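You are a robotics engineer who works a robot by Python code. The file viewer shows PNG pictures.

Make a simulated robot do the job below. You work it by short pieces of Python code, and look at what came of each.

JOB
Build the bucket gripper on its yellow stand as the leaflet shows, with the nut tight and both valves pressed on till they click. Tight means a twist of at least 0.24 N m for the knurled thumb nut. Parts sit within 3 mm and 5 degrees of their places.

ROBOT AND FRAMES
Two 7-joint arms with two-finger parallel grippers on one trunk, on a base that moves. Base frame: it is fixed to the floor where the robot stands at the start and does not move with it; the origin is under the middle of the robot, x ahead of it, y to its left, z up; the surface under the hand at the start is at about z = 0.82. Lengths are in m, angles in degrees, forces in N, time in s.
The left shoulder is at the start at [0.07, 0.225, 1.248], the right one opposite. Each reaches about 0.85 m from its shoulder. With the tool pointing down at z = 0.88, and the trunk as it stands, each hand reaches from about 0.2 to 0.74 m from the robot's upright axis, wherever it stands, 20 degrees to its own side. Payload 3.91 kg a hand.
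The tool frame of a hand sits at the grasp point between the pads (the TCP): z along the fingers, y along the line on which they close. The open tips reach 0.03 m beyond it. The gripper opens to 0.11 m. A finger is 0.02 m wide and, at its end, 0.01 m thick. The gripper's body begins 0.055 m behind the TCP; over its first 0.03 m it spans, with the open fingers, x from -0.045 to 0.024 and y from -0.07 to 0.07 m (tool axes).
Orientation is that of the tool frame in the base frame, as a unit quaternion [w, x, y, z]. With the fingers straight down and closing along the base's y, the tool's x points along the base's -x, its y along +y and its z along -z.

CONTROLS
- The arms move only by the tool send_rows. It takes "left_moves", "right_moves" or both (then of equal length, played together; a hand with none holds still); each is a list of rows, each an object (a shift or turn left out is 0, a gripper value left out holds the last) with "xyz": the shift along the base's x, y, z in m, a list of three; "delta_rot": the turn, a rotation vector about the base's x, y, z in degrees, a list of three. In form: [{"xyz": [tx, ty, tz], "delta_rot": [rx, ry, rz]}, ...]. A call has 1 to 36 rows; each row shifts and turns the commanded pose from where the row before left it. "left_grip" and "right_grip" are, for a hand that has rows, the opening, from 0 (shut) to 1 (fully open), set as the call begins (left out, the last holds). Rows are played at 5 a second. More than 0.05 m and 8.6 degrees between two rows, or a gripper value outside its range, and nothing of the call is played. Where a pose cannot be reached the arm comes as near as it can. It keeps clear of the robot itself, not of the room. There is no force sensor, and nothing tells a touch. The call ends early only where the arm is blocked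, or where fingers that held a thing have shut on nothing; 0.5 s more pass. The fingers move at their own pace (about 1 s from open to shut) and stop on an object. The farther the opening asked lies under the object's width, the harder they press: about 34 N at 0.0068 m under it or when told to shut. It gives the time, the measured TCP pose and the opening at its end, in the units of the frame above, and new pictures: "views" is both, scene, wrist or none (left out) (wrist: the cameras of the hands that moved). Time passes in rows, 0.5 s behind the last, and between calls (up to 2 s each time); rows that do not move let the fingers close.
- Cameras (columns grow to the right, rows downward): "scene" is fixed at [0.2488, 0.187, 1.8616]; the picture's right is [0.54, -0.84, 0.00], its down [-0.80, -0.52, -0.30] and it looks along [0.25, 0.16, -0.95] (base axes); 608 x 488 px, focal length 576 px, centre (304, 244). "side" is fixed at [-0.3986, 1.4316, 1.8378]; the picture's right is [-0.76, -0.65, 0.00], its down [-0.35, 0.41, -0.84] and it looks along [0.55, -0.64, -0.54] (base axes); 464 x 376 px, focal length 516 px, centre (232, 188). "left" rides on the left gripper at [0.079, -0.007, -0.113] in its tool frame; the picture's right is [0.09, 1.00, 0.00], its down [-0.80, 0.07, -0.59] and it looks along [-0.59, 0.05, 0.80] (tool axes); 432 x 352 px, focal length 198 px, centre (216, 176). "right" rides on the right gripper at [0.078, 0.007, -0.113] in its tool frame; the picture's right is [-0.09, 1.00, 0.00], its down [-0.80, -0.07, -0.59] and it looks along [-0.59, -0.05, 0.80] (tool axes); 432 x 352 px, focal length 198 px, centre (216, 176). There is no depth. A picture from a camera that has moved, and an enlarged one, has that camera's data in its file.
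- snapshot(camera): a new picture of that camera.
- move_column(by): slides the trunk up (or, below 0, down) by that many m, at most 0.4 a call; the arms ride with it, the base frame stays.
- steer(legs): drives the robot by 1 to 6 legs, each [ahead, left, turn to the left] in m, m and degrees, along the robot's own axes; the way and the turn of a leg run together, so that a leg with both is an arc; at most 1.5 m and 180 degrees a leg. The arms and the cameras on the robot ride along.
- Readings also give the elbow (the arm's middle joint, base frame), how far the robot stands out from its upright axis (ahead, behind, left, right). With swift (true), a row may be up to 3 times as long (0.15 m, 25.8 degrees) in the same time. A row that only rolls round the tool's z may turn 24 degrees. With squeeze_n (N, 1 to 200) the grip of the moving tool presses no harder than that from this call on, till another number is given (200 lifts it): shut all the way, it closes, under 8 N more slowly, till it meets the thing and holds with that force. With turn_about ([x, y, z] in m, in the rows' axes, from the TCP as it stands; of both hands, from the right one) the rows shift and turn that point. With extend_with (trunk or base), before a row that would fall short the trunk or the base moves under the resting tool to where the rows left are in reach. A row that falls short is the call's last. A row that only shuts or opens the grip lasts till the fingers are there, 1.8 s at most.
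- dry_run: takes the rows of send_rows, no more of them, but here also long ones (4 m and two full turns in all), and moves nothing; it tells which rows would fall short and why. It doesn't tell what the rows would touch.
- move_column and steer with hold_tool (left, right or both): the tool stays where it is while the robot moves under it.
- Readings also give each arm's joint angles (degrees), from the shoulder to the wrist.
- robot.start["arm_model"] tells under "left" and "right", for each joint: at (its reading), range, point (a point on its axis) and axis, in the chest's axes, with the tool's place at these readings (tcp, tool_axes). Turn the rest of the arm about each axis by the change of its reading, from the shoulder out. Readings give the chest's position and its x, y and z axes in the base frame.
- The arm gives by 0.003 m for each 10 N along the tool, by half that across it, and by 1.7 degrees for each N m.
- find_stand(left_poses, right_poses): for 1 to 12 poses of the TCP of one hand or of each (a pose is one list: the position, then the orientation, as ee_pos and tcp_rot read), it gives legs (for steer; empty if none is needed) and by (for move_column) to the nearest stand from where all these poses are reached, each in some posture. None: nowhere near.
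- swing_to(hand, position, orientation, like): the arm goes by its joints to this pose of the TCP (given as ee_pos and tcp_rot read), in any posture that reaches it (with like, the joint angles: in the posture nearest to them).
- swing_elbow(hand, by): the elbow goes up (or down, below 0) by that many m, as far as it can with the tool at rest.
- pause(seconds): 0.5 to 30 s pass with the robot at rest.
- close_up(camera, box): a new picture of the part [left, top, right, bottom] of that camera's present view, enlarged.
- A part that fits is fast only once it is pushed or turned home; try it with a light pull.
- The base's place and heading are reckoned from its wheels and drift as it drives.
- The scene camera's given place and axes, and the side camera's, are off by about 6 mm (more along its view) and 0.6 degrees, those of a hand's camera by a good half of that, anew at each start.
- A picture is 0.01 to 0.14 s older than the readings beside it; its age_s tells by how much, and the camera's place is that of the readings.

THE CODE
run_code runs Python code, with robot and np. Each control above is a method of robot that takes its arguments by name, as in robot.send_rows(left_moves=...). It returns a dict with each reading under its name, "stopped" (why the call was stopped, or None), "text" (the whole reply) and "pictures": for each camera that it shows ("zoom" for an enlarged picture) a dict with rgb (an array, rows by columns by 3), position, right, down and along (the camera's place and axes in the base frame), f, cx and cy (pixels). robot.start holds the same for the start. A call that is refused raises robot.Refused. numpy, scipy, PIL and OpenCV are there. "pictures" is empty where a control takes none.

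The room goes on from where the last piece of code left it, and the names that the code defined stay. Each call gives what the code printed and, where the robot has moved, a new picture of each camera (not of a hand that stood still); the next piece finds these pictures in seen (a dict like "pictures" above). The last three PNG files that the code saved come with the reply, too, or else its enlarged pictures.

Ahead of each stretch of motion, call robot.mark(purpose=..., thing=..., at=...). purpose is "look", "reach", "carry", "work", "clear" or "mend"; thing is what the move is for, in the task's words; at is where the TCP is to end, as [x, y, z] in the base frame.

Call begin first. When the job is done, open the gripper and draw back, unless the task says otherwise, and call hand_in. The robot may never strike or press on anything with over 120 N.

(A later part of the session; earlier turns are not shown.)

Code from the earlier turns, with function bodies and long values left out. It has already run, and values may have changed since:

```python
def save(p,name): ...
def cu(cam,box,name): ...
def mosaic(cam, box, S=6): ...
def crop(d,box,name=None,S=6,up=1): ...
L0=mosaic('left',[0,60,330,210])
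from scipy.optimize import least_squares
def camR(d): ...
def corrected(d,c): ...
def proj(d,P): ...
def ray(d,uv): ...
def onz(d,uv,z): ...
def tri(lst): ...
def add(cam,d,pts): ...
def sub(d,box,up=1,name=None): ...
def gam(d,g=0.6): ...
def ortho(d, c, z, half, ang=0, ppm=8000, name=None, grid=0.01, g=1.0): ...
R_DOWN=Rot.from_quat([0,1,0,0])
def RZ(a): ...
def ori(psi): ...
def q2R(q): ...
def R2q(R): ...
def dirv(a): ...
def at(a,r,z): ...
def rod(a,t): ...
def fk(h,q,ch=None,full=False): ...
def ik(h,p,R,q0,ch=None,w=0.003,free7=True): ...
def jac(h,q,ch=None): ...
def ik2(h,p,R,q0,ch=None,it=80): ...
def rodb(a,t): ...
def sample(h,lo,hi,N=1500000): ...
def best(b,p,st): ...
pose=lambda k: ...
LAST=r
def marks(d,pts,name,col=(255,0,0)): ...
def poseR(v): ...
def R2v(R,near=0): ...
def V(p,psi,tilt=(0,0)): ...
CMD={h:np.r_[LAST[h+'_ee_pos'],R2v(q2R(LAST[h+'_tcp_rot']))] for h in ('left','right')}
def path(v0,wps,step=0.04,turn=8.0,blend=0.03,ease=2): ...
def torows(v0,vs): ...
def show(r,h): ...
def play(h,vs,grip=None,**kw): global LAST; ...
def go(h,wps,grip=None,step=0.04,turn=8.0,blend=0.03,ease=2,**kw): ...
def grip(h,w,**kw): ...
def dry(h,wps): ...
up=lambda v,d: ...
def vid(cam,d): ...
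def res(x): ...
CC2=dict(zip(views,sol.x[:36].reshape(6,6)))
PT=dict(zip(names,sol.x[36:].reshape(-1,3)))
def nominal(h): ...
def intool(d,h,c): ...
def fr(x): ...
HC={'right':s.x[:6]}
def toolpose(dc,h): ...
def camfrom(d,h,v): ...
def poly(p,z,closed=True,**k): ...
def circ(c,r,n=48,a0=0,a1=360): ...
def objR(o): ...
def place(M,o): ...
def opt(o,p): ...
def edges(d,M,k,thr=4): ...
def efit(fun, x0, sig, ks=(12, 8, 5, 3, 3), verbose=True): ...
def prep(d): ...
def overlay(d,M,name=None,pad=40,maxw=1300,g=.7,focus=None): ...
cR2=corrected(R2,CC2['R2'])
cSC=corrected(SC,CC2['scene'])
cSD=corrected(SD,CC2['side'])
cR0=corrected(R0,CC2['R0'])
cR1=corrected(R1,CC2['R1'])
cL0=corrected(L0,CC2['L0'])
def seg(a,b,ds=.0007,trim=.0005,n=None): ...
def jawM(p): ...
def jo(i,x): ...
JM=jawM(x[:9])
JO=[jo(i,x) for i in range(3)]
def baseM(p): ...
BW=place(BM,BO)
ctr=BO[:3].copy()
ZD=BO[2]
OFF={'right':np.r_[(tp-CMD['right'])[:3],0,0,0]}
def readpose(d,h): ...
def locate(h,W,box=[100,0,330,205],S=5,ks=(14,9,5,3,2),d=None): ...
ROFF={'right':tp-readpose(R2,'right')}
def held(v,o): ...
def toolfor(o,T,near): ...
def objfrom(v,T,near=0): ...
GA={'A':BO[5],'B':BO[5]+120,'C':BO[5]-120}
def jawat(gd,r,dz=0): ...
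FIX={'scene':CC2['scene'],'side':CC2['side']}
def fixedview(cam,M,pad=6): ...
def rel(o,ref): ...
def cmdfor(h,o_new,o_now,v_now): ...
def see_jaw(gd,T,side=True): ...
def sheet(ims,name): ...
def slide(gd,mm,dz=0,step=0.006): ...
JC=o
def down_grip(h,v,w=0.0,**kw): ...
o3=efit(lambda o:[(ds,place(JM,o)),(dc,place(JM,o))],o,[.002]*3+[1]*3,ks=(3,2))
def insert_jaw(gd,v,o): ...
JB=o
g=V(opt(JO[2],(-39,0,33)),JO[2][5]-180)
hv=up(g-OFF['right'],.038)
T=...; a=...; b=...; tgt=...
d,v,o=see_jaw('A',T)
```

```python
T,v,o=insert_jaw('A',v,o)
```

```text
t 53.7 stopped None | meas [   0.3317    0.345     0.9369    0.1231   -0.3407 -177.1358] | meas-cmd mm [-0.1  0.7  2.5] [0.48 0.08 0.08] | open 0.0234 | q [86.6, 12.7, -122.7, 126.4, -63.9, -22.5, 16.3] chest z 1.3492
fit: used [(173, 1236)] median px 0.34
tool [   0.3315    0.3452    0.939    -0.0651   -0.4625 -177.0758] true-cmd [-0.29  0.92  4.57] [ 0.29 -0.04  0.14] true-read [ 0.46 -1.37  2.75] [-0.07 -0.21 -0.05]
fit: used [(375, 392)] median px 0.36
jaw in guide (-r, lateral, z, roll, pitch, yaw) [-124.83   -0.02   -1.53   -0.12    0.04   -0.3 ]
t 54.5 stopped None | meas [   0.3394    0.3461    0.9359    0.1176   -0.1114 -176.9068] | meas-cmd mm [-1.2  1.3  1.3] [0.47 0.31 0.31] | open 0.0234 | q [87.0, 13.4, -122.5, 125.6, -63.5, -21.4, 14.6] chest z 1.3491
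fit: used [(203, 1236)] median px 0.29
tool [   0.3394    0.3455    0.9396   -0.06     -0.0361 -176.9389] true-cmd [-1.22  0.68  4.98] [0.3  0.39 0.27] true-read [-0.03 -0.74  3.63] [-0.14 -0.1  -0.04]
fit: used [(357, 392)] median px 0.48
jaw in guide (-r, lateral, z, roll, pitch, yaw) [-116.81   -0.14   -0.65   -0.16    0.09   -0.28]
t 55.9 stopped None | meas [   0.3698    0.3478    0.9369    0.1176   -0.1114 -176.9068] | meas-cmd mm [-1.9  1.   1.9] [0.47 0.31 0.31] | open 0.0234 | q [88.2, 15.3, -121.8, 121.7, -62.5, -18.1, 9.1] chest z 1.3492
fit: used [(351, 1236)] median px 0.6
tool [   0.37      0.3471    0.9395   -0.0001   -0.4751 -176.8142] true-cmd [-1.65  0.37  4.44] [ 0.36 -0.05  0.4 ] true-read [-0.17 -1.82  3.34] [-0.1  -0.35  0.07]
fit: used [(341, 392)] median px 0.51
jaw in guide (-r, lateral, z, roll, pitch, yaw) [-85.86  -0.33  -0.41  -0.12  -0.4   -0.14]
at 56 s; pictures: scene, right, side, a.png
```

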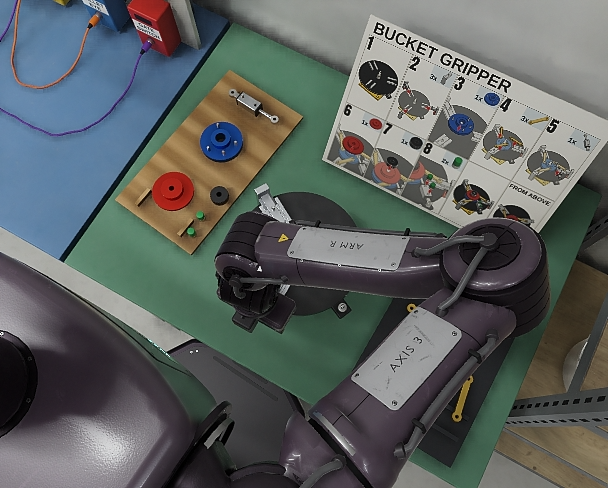

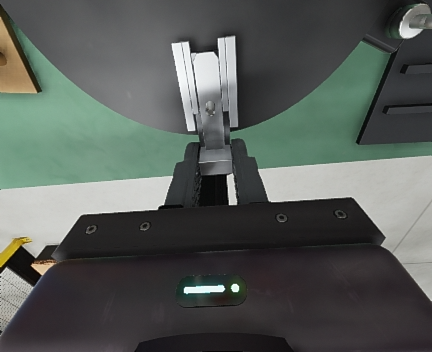

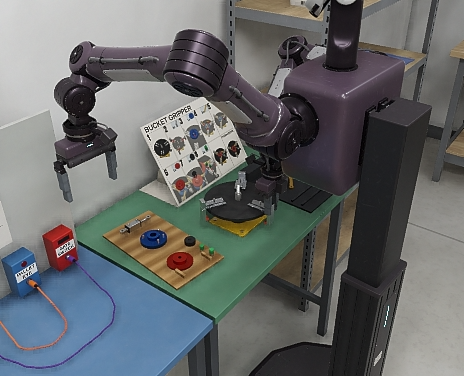

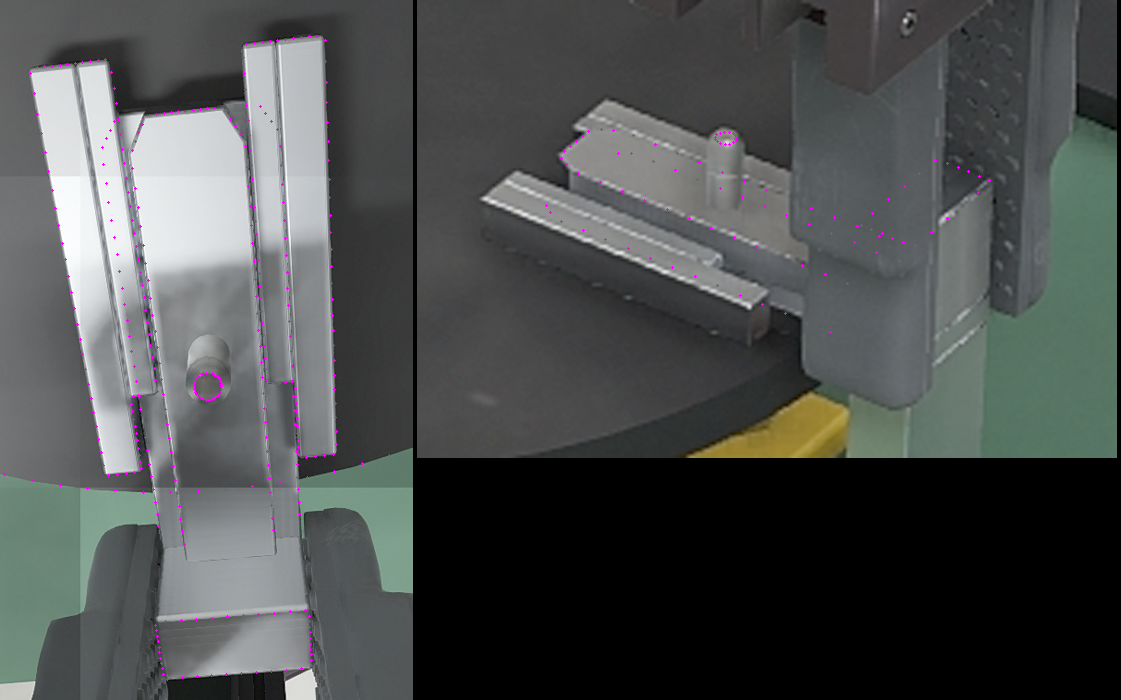

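```python
def linkM(p):
    L,rh,re,w=p   # origin at the middle of the top face
    return np.vstack([circ((L/2,0,0),rh,40),circ((-L/2,0,0),rh,40),circ((L/2,0,0),re,40,-125,125),circ((-L/2,0,0),re,40,55,305),poly([(-26,w),(26,w)],0,False),poly([(-26,-w),(26,-w)],0,False)])
def pose2(a,b):
    u=(b-a)/np.linalg.norm(b-a);s=np.degrees(np.arctan2(u[1],u[0]));t=-np.degrees(np.arcsin(u[2]))*dirv(s+90)
    return np.r_[(a+b)/2,t[:2],s]
LO=[pose2(PT['l%db'%i],PT['l%da'%i]) for i in (1,2)]+[pose2(PT['l3a'],PT['l3b'])]
x=efit(lambda x:[(d,np.vstack([place(linkM(x[:4]),x[4+6*i:10+6*i]) for i in range(3)])) for d in (cSC,cSD,cR0,cR1,cR2,cL0)],np.r_[69.3,3.3,8,5.5,LO[0],LO[1],LO[2]],[.5]*4+([.001]*3+[1]*3)*3,ks=(3,2))
print(x[:4]);LM=linkM(x[:4]);LO=list(x[4:].reshape(3,6));print(LO)
def hubM(p):
    R,zp,rb,zb,rh,rp=p   # origin on the axis, pin tops at z=25
    return np.vstack([circ((0,0,zp),R,160),circ((0,0,zb),rb,80),circ((0,0,zb),rh,60)]+[circ((rp*np.cos(a),rp*np.sin(a),25),1.8,30) for a in np.radians([0,60,180,-60])])
ho=np.r_[PT['hub'][:2],PT['h1'][2]-.025,0,0,-134.7]
x=efit(lambda x:[(d,place(hubM(x[:6]),x[6:])) for d in (cSC,cSD,cR0,cR1,cL0)],np.r_[42,12,19,26.3,10.3,31,ho],[1]*6+[.001]*3+[0,0,1],ks=(7,4,3,2))
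print(x);HM=hubM(x[:6]);HO=x[6:]
HX=np.vstack([HM,circ((0,0,0.5),x[0],60),circ((0,0,.5),x[4],30)])
sheet([overlay(d,place(HX[::2],HO),maxw=600,pad=15) for d in (cSC,cSD,cR1)],'a.png')
LX=np.vstack([LM[::2],circ((34.65,0,-8),8,20),circ((-34.65,0,-8),8,20)])
sheet([overlay(d,place(LX,LO[2]),maxw=700,pad=15) for d in (cSC,cSD,cR1)],'b.png')
```

```text
fit: used [(779, 780), (761, 780), (780, 780), (780, 780), (546, 780), (509, 780)] median px 0.26
[69.1603  3.1417  8.0422  5.3869]
[array([  0.5407,   0.1043,   0.8387,   0.3255,  -1.2829, 104.0919]), array([  0.4845,   0.0633,   0.8387,   0.0836,  -0.093 , 126.5071]), array([   0.4426,   -0.0109,    0.8439,   -0.9333,    7.21  , -171.2048])]
fit: used [(402, 420), (395, 420), (386, 420), (402, 420), (419, 420)] median px 0.28
[  41.9352   12.3336   18.9866   24.8021   10.1366   30.9742    0.6229    0.6182    0.8289    0.        0.     -135.0171]
at 56 s; pictures: a.png, b.png
```

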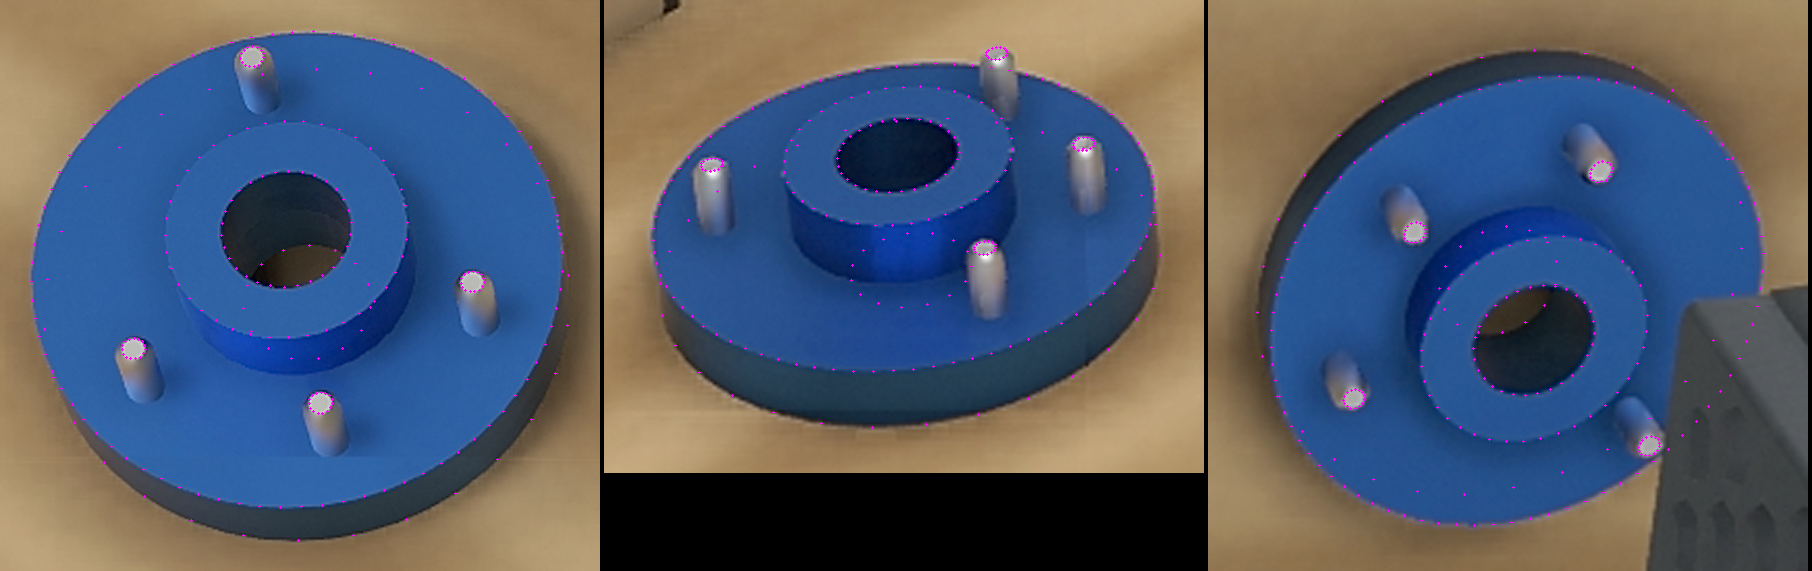

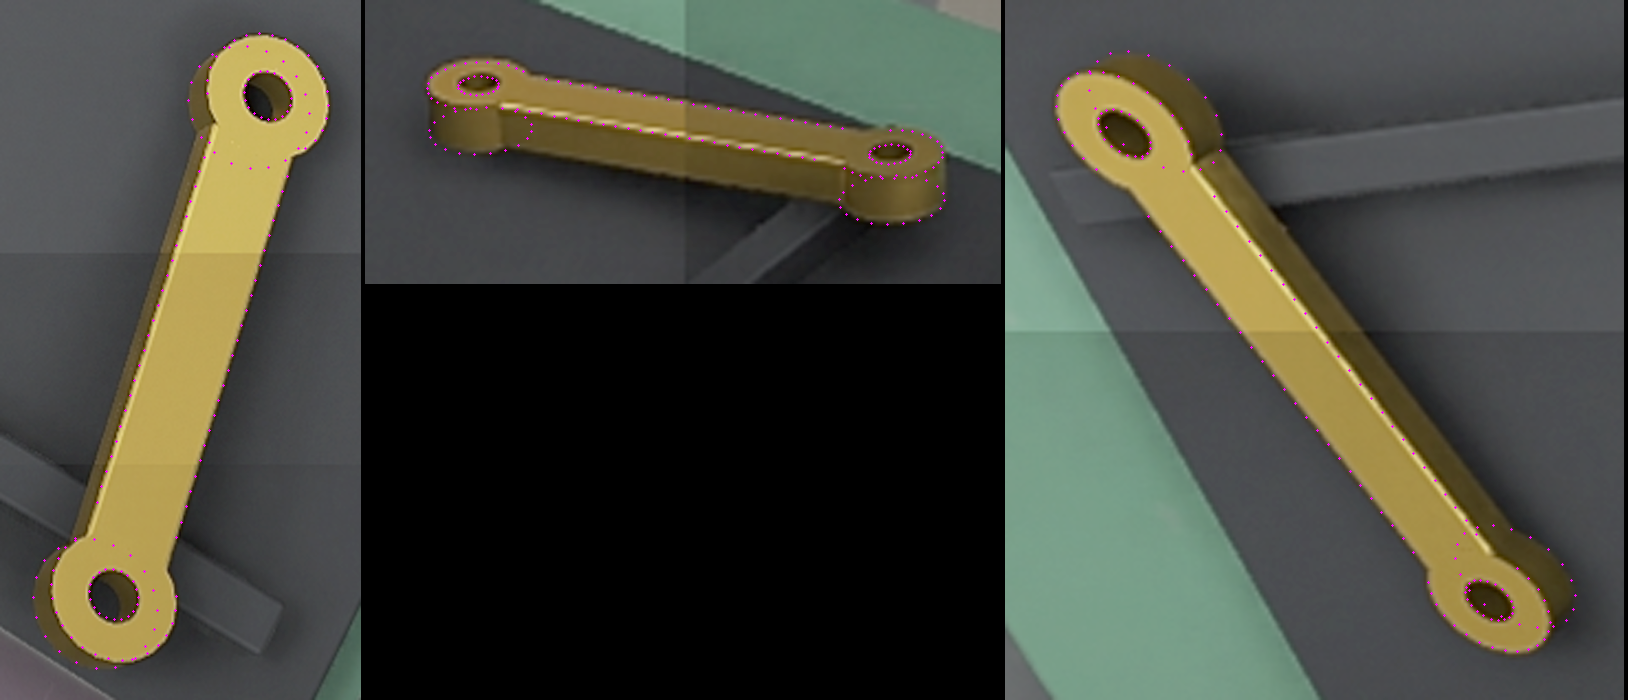

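```python
robot.mark(purpose='clear',thing='third jaw',at=list(CMD['right'][:3]+[0,0,.06]))
play('right',[CMD['right']+np.r_[-dirv(GA['A'])*.0005,0,0,0]]*3,grip=0.036)
d,v,o=see_jaw('A',T,side=False);JA=o
assert LAST['right_opening']>.032
for i in (0,1): LO[i][3:5]=0
TL=(np.array([0,0,.0235]),R_DOWN.inv())   # link's top face 6.5 mm behind the tips
OFF['right']=np.r_[-.0005,-.0003,.0045,.2,.3,.15]
g=toolfor(LO[2],TL,-171);print(g)
robot.mark(purpose='reach',thing='first link',at=list(g[:3]))
hv=g-OFF['right'];hv[:3]+=objR(LO[2]).apply([0,0,.035])
a=CMD['right'].copy();a[2]=1.0;b=hv.copy();b[2]=0.99
go('right',[a,b,hv],blend=0.035)
CH=(np.array(LAST['chest position']),np.array(LAST['chest axes']).T)
q0=np.array(LAST['left_joint angles'])
for p in ([.60,.63,1.02],[.623,.618,.98]):
    q1,e,mar,el=ik2('left',np.array(p),ori(225),[90,30,-118,80,-55,1,0]);print(q1,e,mar)
    for s in np.linspace(0,1,8):
        P,Tm,pts=fk('left',q0+(q1-q0)*s,full=True);print(P,Tm[:,2],pts[3])
```

```text
t 57.1 stopped None | meas [   0.3719    0.3476    0.935    -0.2233   -0.2348 -177.1358] | meas-cmd mm [-0.3  0.8 -0. ] [0.13 0.19 0.08] | open 0.0356 | q [88.2, 15.1, -121.7, 121.3, -62.8, -17.9, 9.3] chest z 1.3492
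fit: used [(330, 1236)] median px 0.39
tool [   0.372     0.3464    0.9386   -0.1377   -0.1461 -177.2421] true-cmd [-0.11 -0.43  3.57] [ 0.22  0.28 -0.03] true-read [-0.12 -1.69  2.86] [-0.01 -0.04 -0.03]
fit: used [(340, 392)] median px 0.44
jaw in guide (-r, lateral, z, roll, pitch, yaw) [-84.68  -0.35  -0.53  -0.03  -0.18  -0.14]
[   0.4456   -0.0105    0.8673   -0.9333    7.21   -171.2048]
t 61.2 stopped None | meas [   0.4527   -0.0093    0.8995   -0.9989    7.0549 -171.2642] | meas-cmd mm [2.3 0.4 2. ] [0.13 0.14 0.09] | open 0.0356 | q [86.7, 72.2, -123.1, 99.9, -60.9, -4.9, -72.6] chest z 1.3475
[  97.3759   44.6927 -112.521    94.066   -72.2788    4.0722    4.2681] 3.470858332791209e-16 11.721248723541152
[0.4707 0.893  1.2515] [ 0.0014 -0.0001 -1.    ] [0.1787 0.8353 1.5564]
[0.4489 0.9179 1.1933] [ 0.072  -0.1453 -0.9868] [0.1463 0.8786 1.4968]
[0.451  0.8979 1.122 ] [ 0.0967 -0.2869 -0.9531] [0.1439 0.9068 1.4288]
[0.474  0.8422 1.0605] [ 0.0706 -0.3967 -0.9153] [0.1718 0.9186 1.3672]
[0.5059 0.7683 1.0209] [ 0.0055 -0.4408 -0.8976] [0.2235 0.914  1.3251]
[0.5365 0.6973 1.0034] [-0.062  -0.3916 -0.9181] [0.2876 0.8939 1.311 ]
[0.5653 0.6475 1.0031] [-0.0787 -0.2395 -0.9677] [0.3504 0.8601 1.3271]
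[0.6  0.63 1.02] [ 0. -0. -1.] [0.399  0.8152 1.3699]
[  89.5392   39.3008 -109.2531   84.3235  -70.4257    1.6039    0.6508] 5.187694903421943e-16 13.574349972809998
[0.4707 0.893  1.2515] [ 0.0014 -0.0001 -1.    ] [0.1787 0.8353 1.5564]
[0.4531 0.9228 1.1898] [ 0.0769 -0.145  -0.9865] [0.1502 0.8805 1.4941]
[0.4567 0.9077 1.1125] [ 0.1019 -0.2825 -0.9539] [0.1509 0.9088 1.4234]
[0.4803 0.8544 1.0425] [ 0.0737 -0.3889 -0.9184] [0.1809 0.9189 1.3586]
[0.5137 0.7796 0.9939] [ 0.0053 -0.4322 -0.9018] [0.2343 0.9107 1.3124]
[0.5477 0.7042 0.9689] [-0.066  -0.3842 -0.9209] [0.3002 0.8852 1.2931]
[0.5815 0.6469 0.9642] [-0.0845 -0.2343 -0.9685] [0.3654 0.8449 1.3034]
[0.623 0.618 0.98 ] [ 0. -0. -1.] [0.4176 0.7927 1.3398]
at 61 s; pictures: scene, right, side, a.png
```

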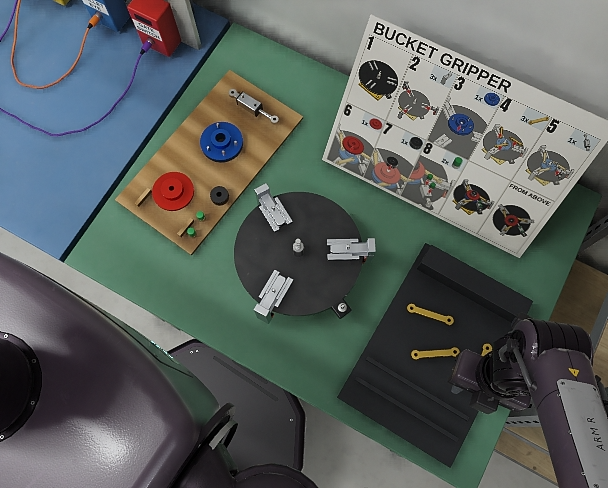

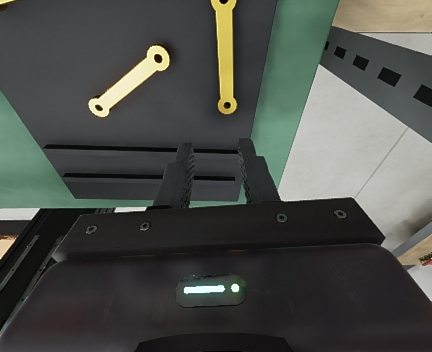

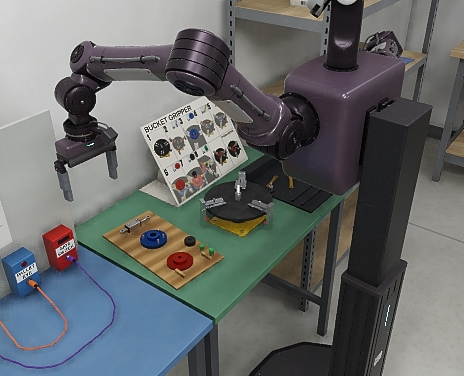

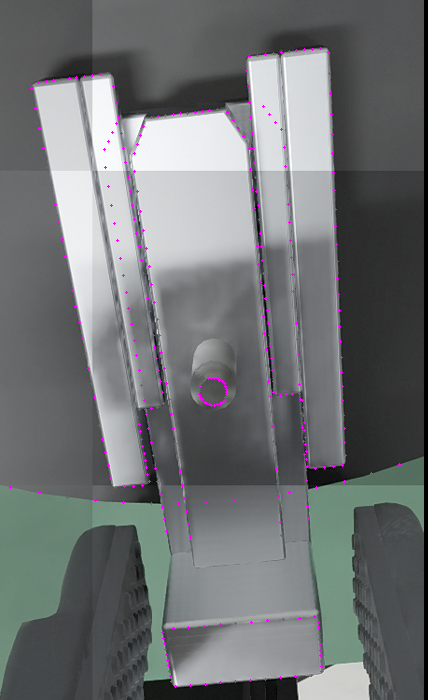

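```python
robot.mark(purpose='reach',thing='blue hub',at=[.624,.619,.874])
hv=V([.62,.62,.975],225)
LAST=robot.swing_to(hand='left',position=list(hv[:3]),orientation=R2q(poseR(hv)),like=[92,37,-118,85,-63,4,0])
CMD['left']=hv;show(LAST,'left')
L2=prep(mosaic('left',[60,0,400,205],S=5))
OFF['left']=np.r_[0,0,.003,0,0,0];ROFF['left']=np.r_[0,0,.003,0,0,0];HC['left']=CC2['L0'].copy()
save(L2,'a.png')
```

```text
t 65.7 stopped None | meas [  0.6207   0.6198   0.9753  -0.0439   0.1058 225.0282] | meas-cmd mm [ 0.7 -0.2  0.3] [-0.04  0.11  0.03] | open 0.11 | q [92.5, 39.4, -114.1, 86.8, -67.5, 3.2, 2.9] chest z 1.3462
at 66 s; pictures: scene, left, side, a.png
```

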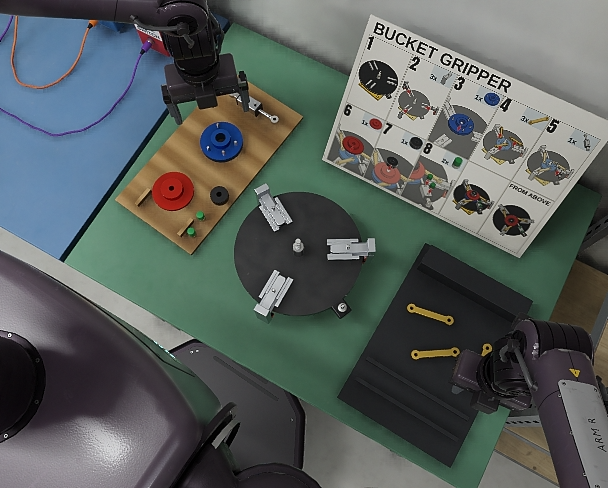

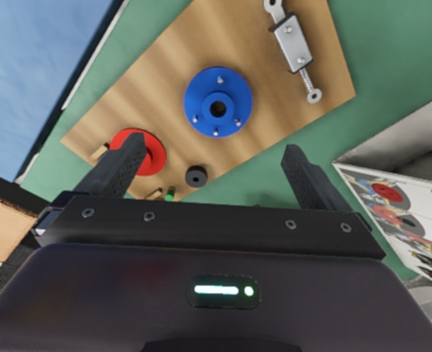

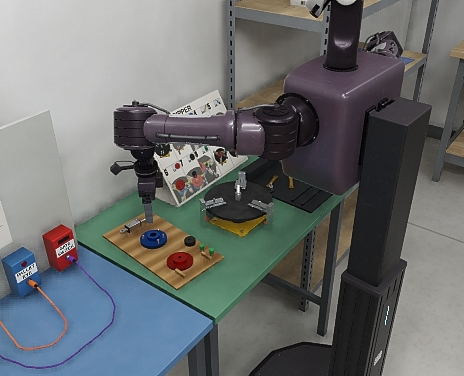

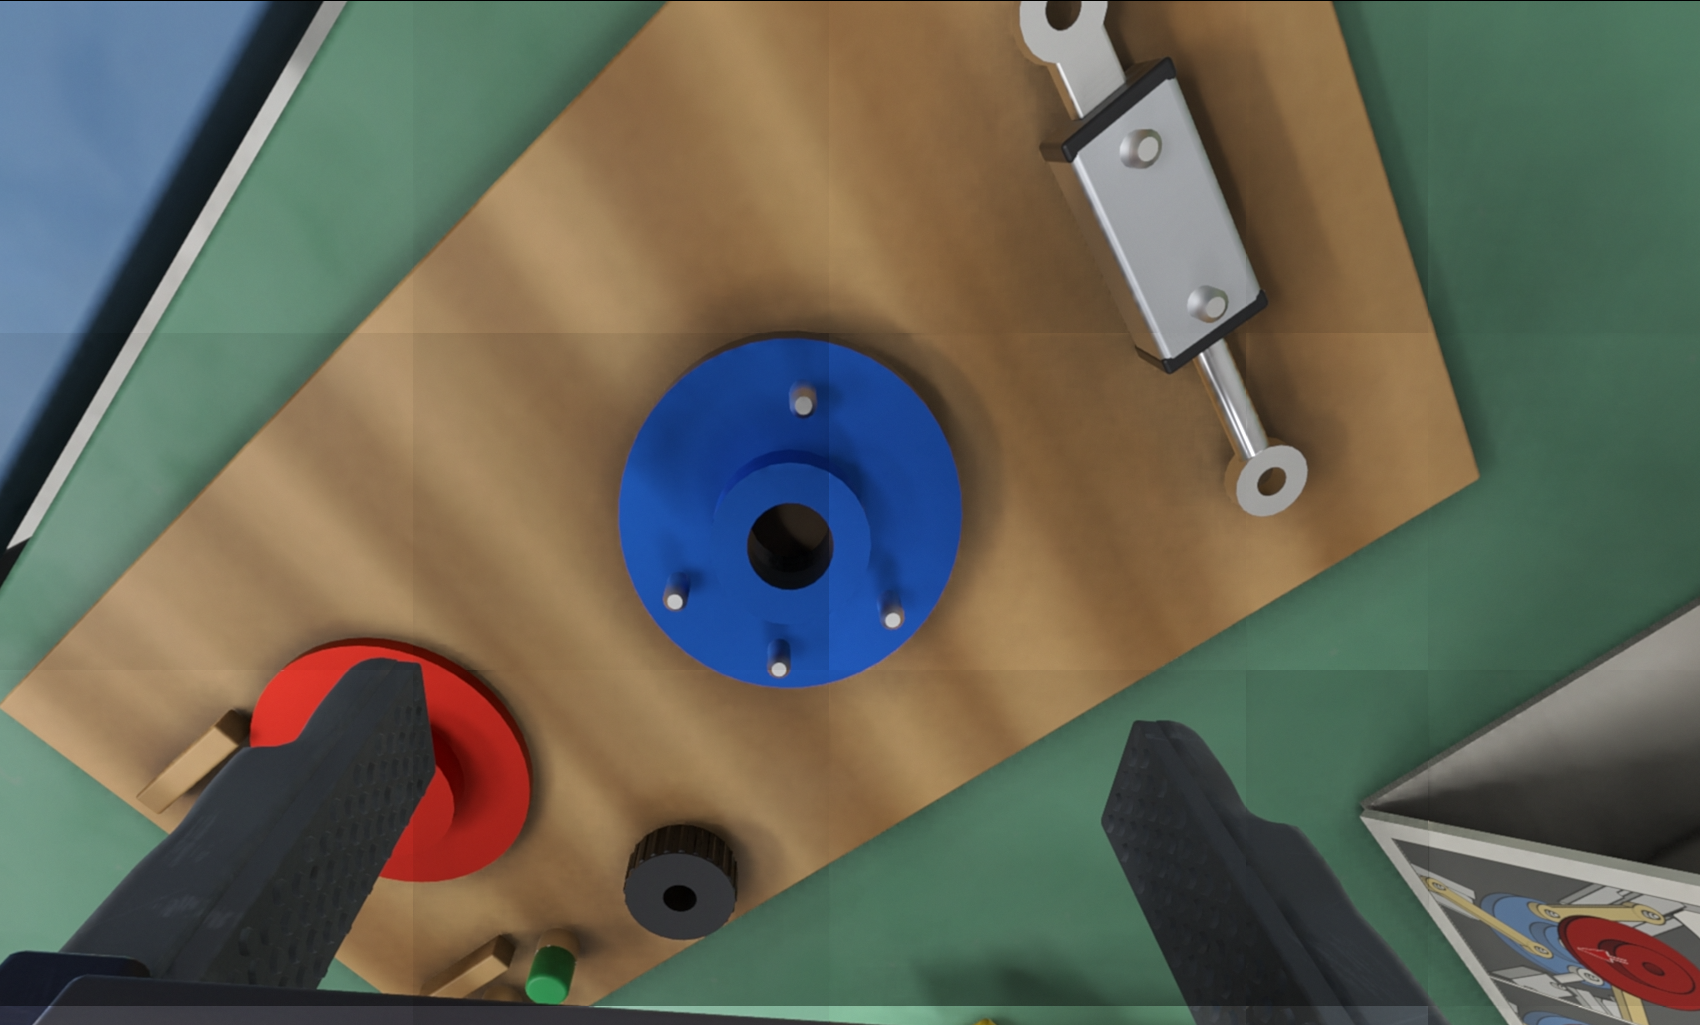

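```python
uv=dict(h1=(803,405),h2=(892,619),h3=(674,601),h4=(779,669),hub=(790,546),cr=(1271,481),nut=(680,898),n1=(1148,148),n2=(1215,306))
PT.update(h1=opt(HO,(-31,0,25)),h4=opt(HO,(31,0,25)),h2=opt(HO,(15.5,26.85,25)),h3=opt(HO,(15.5,-26.85,25)),hub=opt(HO,(0,0,24.8)))
s=least_squares(lambda c:np.r_[(proj(corrected(L2,c),[PT[k] for k in uv])-np.array(list(uv.values()))-.5).ravel(),(c[3:]-CC2['L0'][3:])/np.radians(.2)],np.zeros(6),x_scale=1e-3)
print(s.x[:3],np.degrees(s.x[3:]),np.round(s.fun,1));cl2=s.x
SC2=corrected(prep(mosaic('scene',[110,65,385,325])),FIX['scene'])
def cylM(p):
    L,n1,n2,zn,rn,b1,b2,w,zb=p # origin: top of the rear eye, x to the rod eye
    return np.vstack([circ((0,0,0),3.15,40),circ((L,0,0),3.15,40),circ((0,0,0),8,40,50,310),circ((L,0,0),8,40,-150,150),circ((n1,0,zn),rn,30),circ((n2,0,zn),rn,30),poly([(b1,-w),(b1,w)],zb,False),poly([(b2,-w),(b2,w)],zb,False)])
def covM(p):
    R,zp,rb,rh=p # origin: top of the boss
    return np.vstack([circ((0,0,zp),R,160),circ((0,0,0),rb,80),circ((0,0,0),rh,50)])
def nutM(p): return np.vstack([circ((0,0,0),p[0],90),circ((0,0,0),p[1],50)])
co=pose2(PT['ce'],PT['cr']);co[3:5]=0
x0=np.r_[105.3,26.5,58.3,14.3,2,21,67,8,7, co[[0,1,2,5]], 40,-14,21,5.3,PT['red'], 17.5,5,PT['nut'],cl2]
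sg=np.r_[[1]*7,0,1,[.001]*3,1,[1,2,1,1],[.001]*3,1,1,[.001]*3,[.002]*3,[.003]*3]
def W3(x): return np.vstack([place(cylM(x[:9]),V(x[9:12],x[12])),place(covM(x[13:17]),V(x[17:20],0)),place(nutM(x[20:22]),V(x[22:25],0)),place(HM,HO)])
def f(x):
    W=W3(x);return [(d,W) for d in (SC2,cSD,cR1,cL0,corrected(L2,x[25:]))]
x=efit(f,x0,sg,ks=(7,4,3,2));print(x)
CYP=x[:9];CM=cylM(CYP);CO=V(x[9:12],x[12]);RP=x[13:17];RM=covM(RP);RO=V(x[17:20],0);NM=nutM(x[20:22]);NO=V(x[22:25],0);cl2=x[25:];cL2=corrected(L2,cl2)
print(cl2[:3],np.degrees(cl2[3:]))
sheet([overlay(d,W3(x)[::2],maxw=1000,pad=15) for d in (SC2,cSD)],'a.png');overlay(cL2,W3(x),'b.png',maxw=1000)
FO=[(L2,.11,[(420,663),(435,771),(1134,720),(1101,824)]),(L0,.11,[(865,435),(883,565),(1722,504),(1682,628)])]
def fr(x):
    r=[]
    for d,w,uv in FO:
        w=w/2+.0006;P=[[.0095,-w,.03],[-.0095,-w,.03],[.0095,w,.03],[-.0095,w,.03]]
        r.append((proj(intool(d,'left',x[:6]),P)-uv-.5).ravel()/1.5)
    return np.r_[np.concatenate(r),(x[3:6]-cl2[3:])/np.radians(.1),x[:3]/.003]
s=least_squares(fr,np.zeros(6),x_scale=1e-3);print(s.x[:3],np.degrees(s.x[3:6]),np.round(s.fun,1));HC['left']=s.x
tp=toolpose(cL2,'left');print(tp,tp-CMD['left'],tp-readpose(L2,'left'))
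```

```text
[0.0018 0.0007 0.0022] [-0.1365 -0.0213 -0.0648] [ 0.5 -0.6  0.6  0.7  0.3 -0.2 -0.5 -0.1 -0.   0.8  1.4 -1.4 -1.2 -0.2 -0.6  1.3 -0.5 -0.6 -0.2  0.5 -0.7]
fit: used [(851, 1110), (812, 1110), (857, 1110), (833, 1110), (671, 1110)] median px 0.25
[105.3511  27.0656  58.7384  14.0282   1.2461  20.9849  66.9867   8.       6.6537   0.7207   0.6089   0.8438 -92.4363  39.9555 -12.1144  20.9767   5.1836
   0.4867   0.6377   0.8474  16.9955   5.1706   0.5256   0.5547   0.8455   0.0019   0.       0.002   -0.0047  -0.0011   0.0001]
[0.0019 0.     0.002 ] [-0.2721 -0.0642  0.0052]
[ 0.0002 -0.0005  0.0033] [-0.2448 -0.0632 -0.0847] [ 0.2  0.1  0.2  0.1  0.7  0.8  0.1 -1.7 -0.3  0.6 -0.4  0.3  0.1  1.  -0.4 -1.4  0.3  0.  -0.9  0.1 -0.2  1.1]
[  0.6205   0.6187   0.9771   0.013    0.195  224.8957] [ 0.0005 -0.0013  0.0021  0.013   0.195  -0.1043] [ 0.0015 -0.0009  0.0014 -0.0549 -0.0228 -0.0727]
at 66 s; pictures: b.png
```

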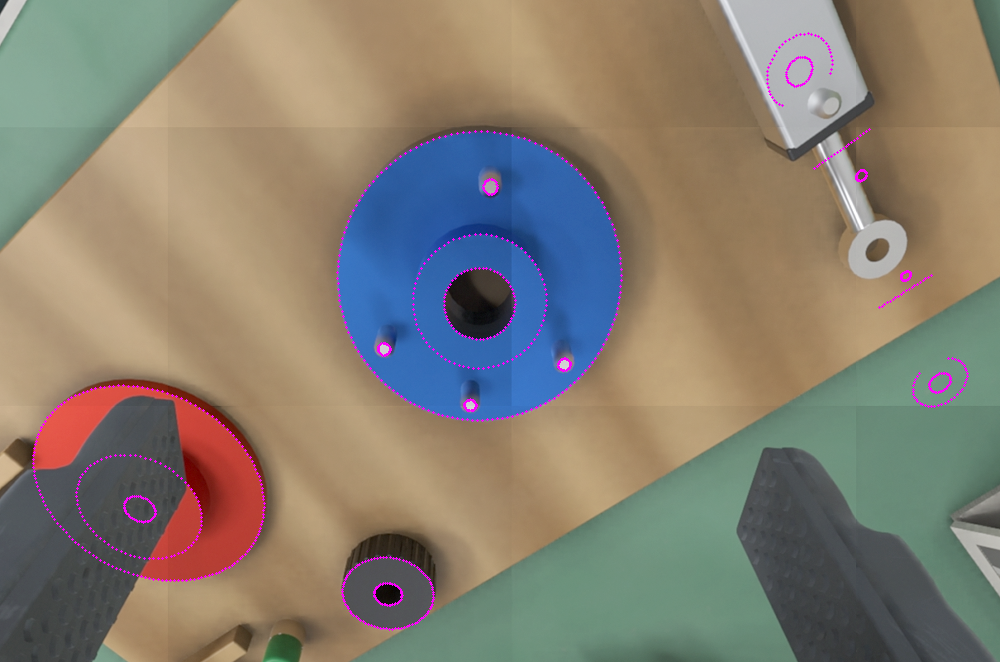

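```python
x0=x.copy();x0[:9]=[105.3,26.7,58.4,14.3,1.9,20,66,8,7];x0[9:12]=PT['ce'];x0[12]=co[5]
x=efit(f,x0,sg,ks=(6,4,3,2));print(x)
CYP=x[:9];CM=cylM(CYP);CO=V(x[9:12],x[12]);RP=x[13:17];RM=covM(RP);RO=V(x[17:20],0);NM=nutM(x[20:22]);NO=V(x[22:25],0);cl2=x[25:];cL2=corrected(L2,cl2)
sheet([overlay(d,place(CM,CO)[::2],maxw=650,pad=25) for d in (SC2,cSD,cL2)],'a.png')
s=least_squares(fr,np.zeros(6),x_scale=1e-3);print(s.x[:3],np.degrees(s.x[3:6]),np.round(s.fun,1));HC['left']=s.x
tp=toolpose(cL2,'left');print(tp,tp-CMD['left'],tp-readpose(L2,'left'))
OFF['left']=tp-CMD['left'];ROFF['left']=np.r_[.0007,-.001,.0016,0,0,0]
JM2=np.vstack([JM[116:]])
JP={}
for gd,o in (('A',JA),('B',JB),('C',JC)):
    o=o.copy();o[2]=ZD-.0006;o[3:5]=0
    JP[gd]=efit(lambda o:[(SC2,place(JM2,o))],o,[.001,.001,0,0,0,1],ks=(3,2));print(gd,rel(JP[gd],jawat(gd,0)))
gh=V(opt(HO,(-1.5,0,14.3+30)),225);ph=V(ctr+[0,0,.044],293.6)
dry('left',[gh,up(gh,.17),up(ph,.09),ph])
```

```text
fit: used [(958, 1110), (1042, 1110), (1006, 1110), (833, 1110), (862, 1110)] median px 0.25
[105.2018  26.3253  58.2878  14.5301   1.8243  20.0309  64.5452   8.       6.7949   0.7232   0.66     0.8445 -92.9843  39.9587 -12.1116  20.9752   5.1813
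   0.4867   0.6377   0.8474  16.9999   5.1681   0.5256   0.5547   0.8456   0.0017  -0.0001   0.0019  -0.0053  -0.0004   0.0005]
[ 0.     -0.0006  0.0033] [-0.2777 -0.0219 -0.0728] [ 0.2  0.1  0.2  0.1  0.7  0.8  0.  -1.8 -0.3  0.6 -0.4  0.3  0.1  1.  -0.4 -1.5  0.3  0.  -1.   0.  -0.2  1.1]
[  0.6205   0.6188   0.9772   0.0081   0.191  224.8862] [ 0.0005 -0.0012  0.0022  0.0081  0.191  -0.1138] [ 0.0015 -0.0008  0.0014 -0.0598 -0.0268 -0.0822]
fit: used [(276, 276)] median px 0.2
A [-84.64   0.02  -0.6    0.     0.    -0.05]
fit: used [(275, 276)] median px 0.26
B [-84.87  -0.33  -0.6    0.     0.     0.11]
fit: used [(268, 276)] median px 0.25
C [-84.32  -0.28  -0.6    0.     0.    -0.21]
4 every row is in reach
at 66 s; pictures: scene, side, a.png
```

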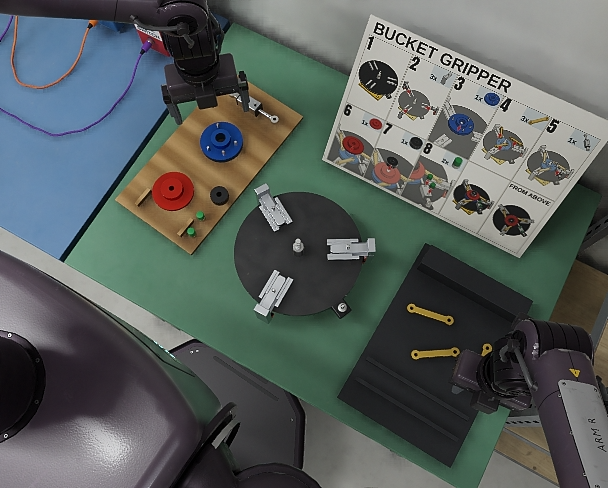

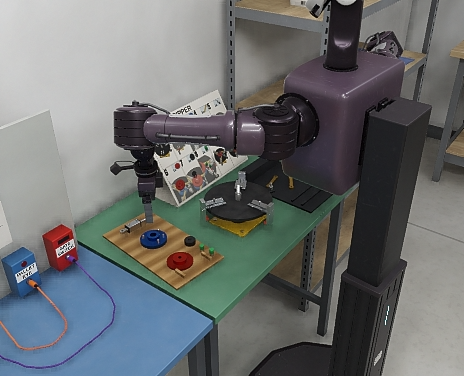

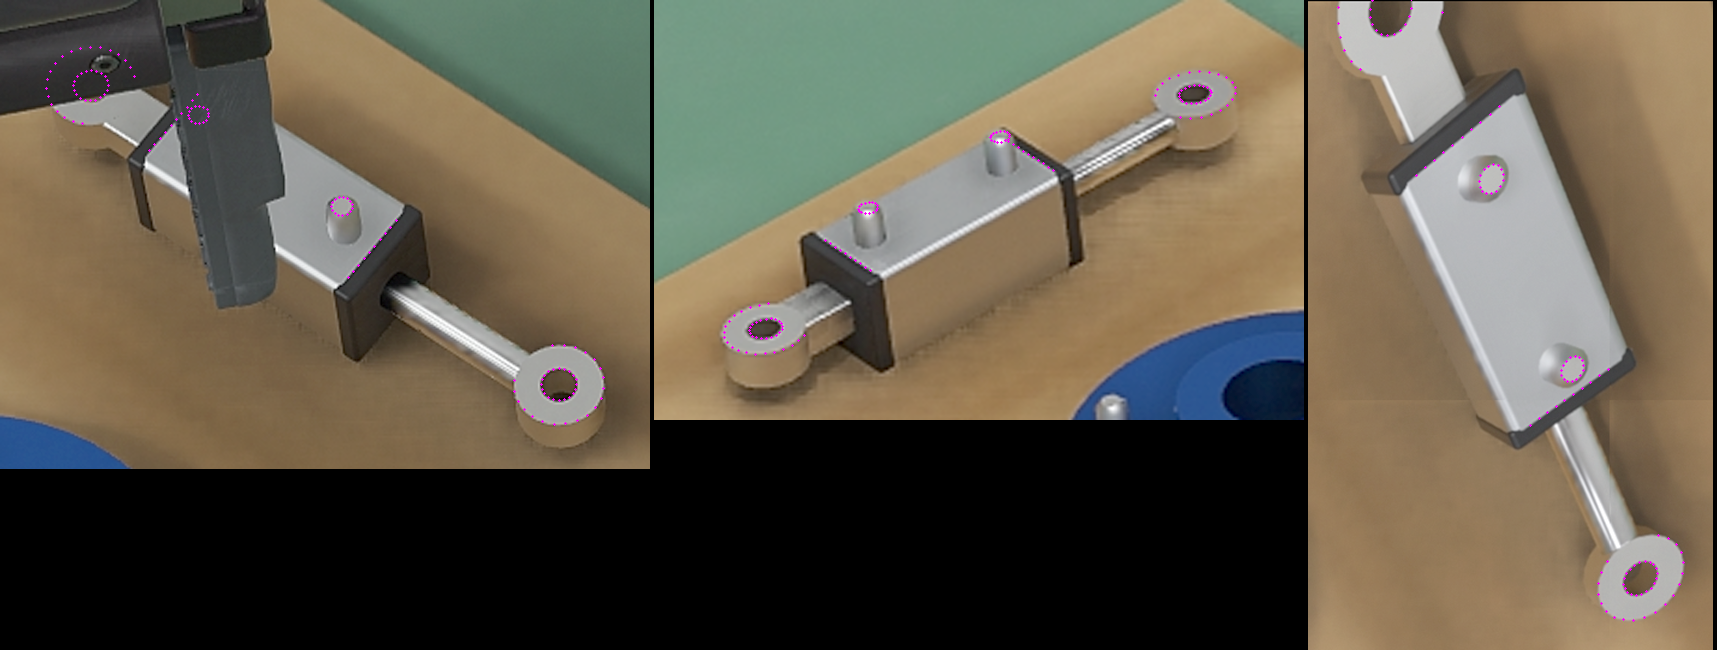

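```python
go('left',[up(gh-OFF['left'],.03),gh-OFF['left']],grip=0.052,step=.025,blend=.015)
WT=np.vstack([place(CM,CO),place(RM,RO),place(NM,NO)])
d,v=locate('left',np.vstack([place(HM,HO),WT]),[60,0,432,205],S=4);print(rel(v,gh))
if np.abs(rel(v,gh)[:3]).max()<2.5:
    grip('left',0.0)
    d,v=locate('left',np.vstack([place(HM,HO),WT]),[60,0,432,205],S=4)
    o=efit(lambda o:[(d,place(HM,o))],HO,[.002]*3+[.5,.5,1]);print(rel(o,HO));T=held(v,o);print(T[0])
overlay(d,np.vstack([place(HM,o),WT])[::2],'a.png',maxw=900)
```

```text
t 67.5 stopped None | meas [  0.6228   0.6194   0.8705  -0.062   -0.1497 225.0282] | meas-cmd mm [-0.6 -1.1 -0.5] [-0.05  0.04 -0.09] | open 0.0519 | q [80.0, 33.2, -116.5, 73.8, -56.5, 0.2, -2.0] chest z 1.3462
fit: used [(589, 1110)] median px 0.25
tool [  0.6237   0.6191   0.8729  -0.0366  -0.3324 224.8966] true-cmd [ 0.34 -1.39  1.88] [-0.03 -0.14 -0.22] true-read [ 0.63 -0.07  0.89] [-0.03 -0.09 -0.14]
[ 0.27  0.01 -0.29  0.26  0.21 -0.1 ]
t 68.5 stopped None | meas [  0.6234   0.6202   0.8699   0.0438  -0.1059 224.9224] | meas-cmd mm [-0.  -0.3 -1.1] [ 0.05  0.09 -0.19] | open 0.0367 | q [80.0, 33.2, -116.5, 73.6, -56.7, 0.3, -2.1] chest z 1.3462
fit: used [(542, 1110)] median px 0.26
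tool [  0.6242   0.6195   0.8731  -0.0679  -0.1221 224.83  ] true-cmd [ 0.82 -0.91  2.05] [-0.06  0.07 -0.28] true-read [ 2.06 -1.48  1.6 ] [-0.04 -0.03 -0.18]
fit: used [(302, 420)] median px 0.25
[ 0.2   0.02 -0.2   0.12 -0.29  0.  ]
[-0.0021 -0.0001  0.0444]
at 69 s; pictures: scene, left, side, a.png
```

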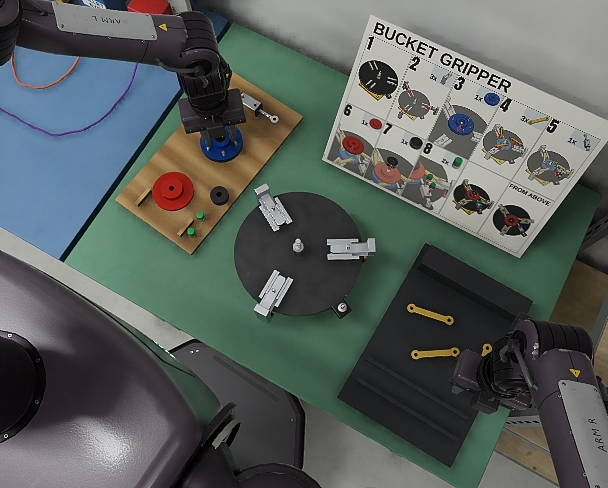

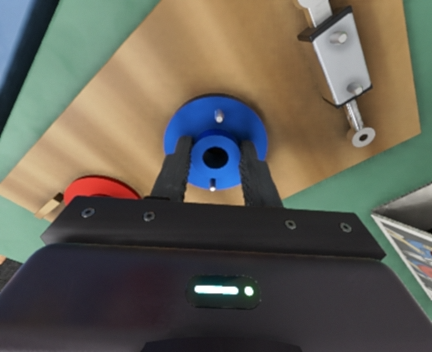

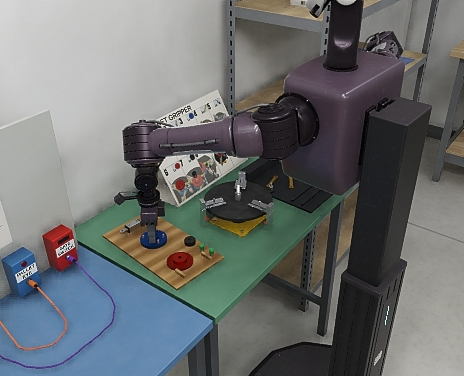

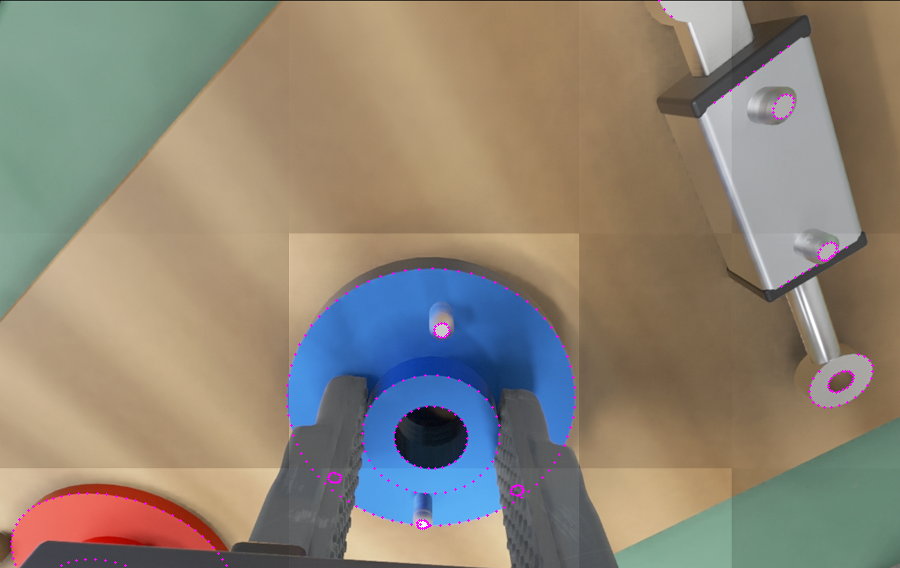

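```python
def hubat(z,yaw=293.8): return V([ctr[0],ctr[1],ZD+z/1000],yaw)
OFF['left']=np.r_[.0005,-.0012,.002,0,0,-.2]
robot.mark(purpose='carry',thing='blue hub',at=list(toolfor(hubat(-.5),T,294)[:3]))
tgt=toolfor(hubat(33),T,294)-OFF['left'];b=up(tgt,.058);a=CMD['left'].copy();a[2]=b[2]-.01
go('left',[a,b,tgt],blend=0.04,ease=3)
BW2=np.vstack([BW]+[place(JM2,JP[g]) for g in 'ABC'])
def see(h,T,M,W,ref,box=[90,20,350,205],side=True,scene=False,S=5,sig=[.002]*3+[.7,.7,1]):
    d,v=locate(h,W,box,S=S)
    o=efit(lambda o:[(d,place(M,o))],objfrom(v,T,ref[5]),sig,ks=(8,5,3,2))
    print('>> part vs place (x,y,z mm, roll,pitch,yaw)',rel(o,ref))
    ims=[overlay(d,np.vstack([place(M,o),W])[::2],maxw=700,focus=place(M,o),pad=130)]
    vs=[d]
    for cam,on in (('side',side),('scene',scene)):
        if on:
            ds=fixedview(cam,place(M,o),10);vs.append(ds);ims.append(overlay(ds,place(M[::3],o),maxw=600))
    if len(vs)>1:
        o2=efit(lambda o:[(x,place(M,o)) for x in vs],o,sig,ks=(3,2));print('>> all cameras',rel(o2,ref))
    sheet(ims,'a.png')
    return d,v,o
d,v,o=see('left',T,HM,BW2,hubat(-.5),scene=True)
```

```text
t 72.5 stopped None | meas [  0.4925   0.3574   0.9833   0.2544  -0.0297 293.5729] | meas-cmd mm [-1.7 -1.   0.8] [-0.06 -0.15 -0.27] | open 0.0367 | q [95.7, 3.0, -115.4, 96.4, -64.6, 2.7, 116.7] chest z 1.349
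fit: used [(1177, 2064)] median px 0.51
tool [  0.493    0.3567   0.986    0.3665   0.0301 293.5117] true-cmd [-1.27 -1.71  3.41] [ 0.06 -0.09 -0.33] true-read [-1.28 -1.53  0.6 ] [ 0.16  0.05 -0.06]
fit: used [(261, 420)] median px 0.27
>> part vs place (x,y,z mm, roll,pitch,yaw) [-0.28 -1.82 35.07 -0.01  0.09 -0.03]
fit: used [(262, 420), (303, 420), (169, 420)] median px 0.26
>> all cameras [-0.37 -1.83 35.24 -0.06  0.16 -0.02]
at 73 s; pictures: scene, left, side, a.png
```

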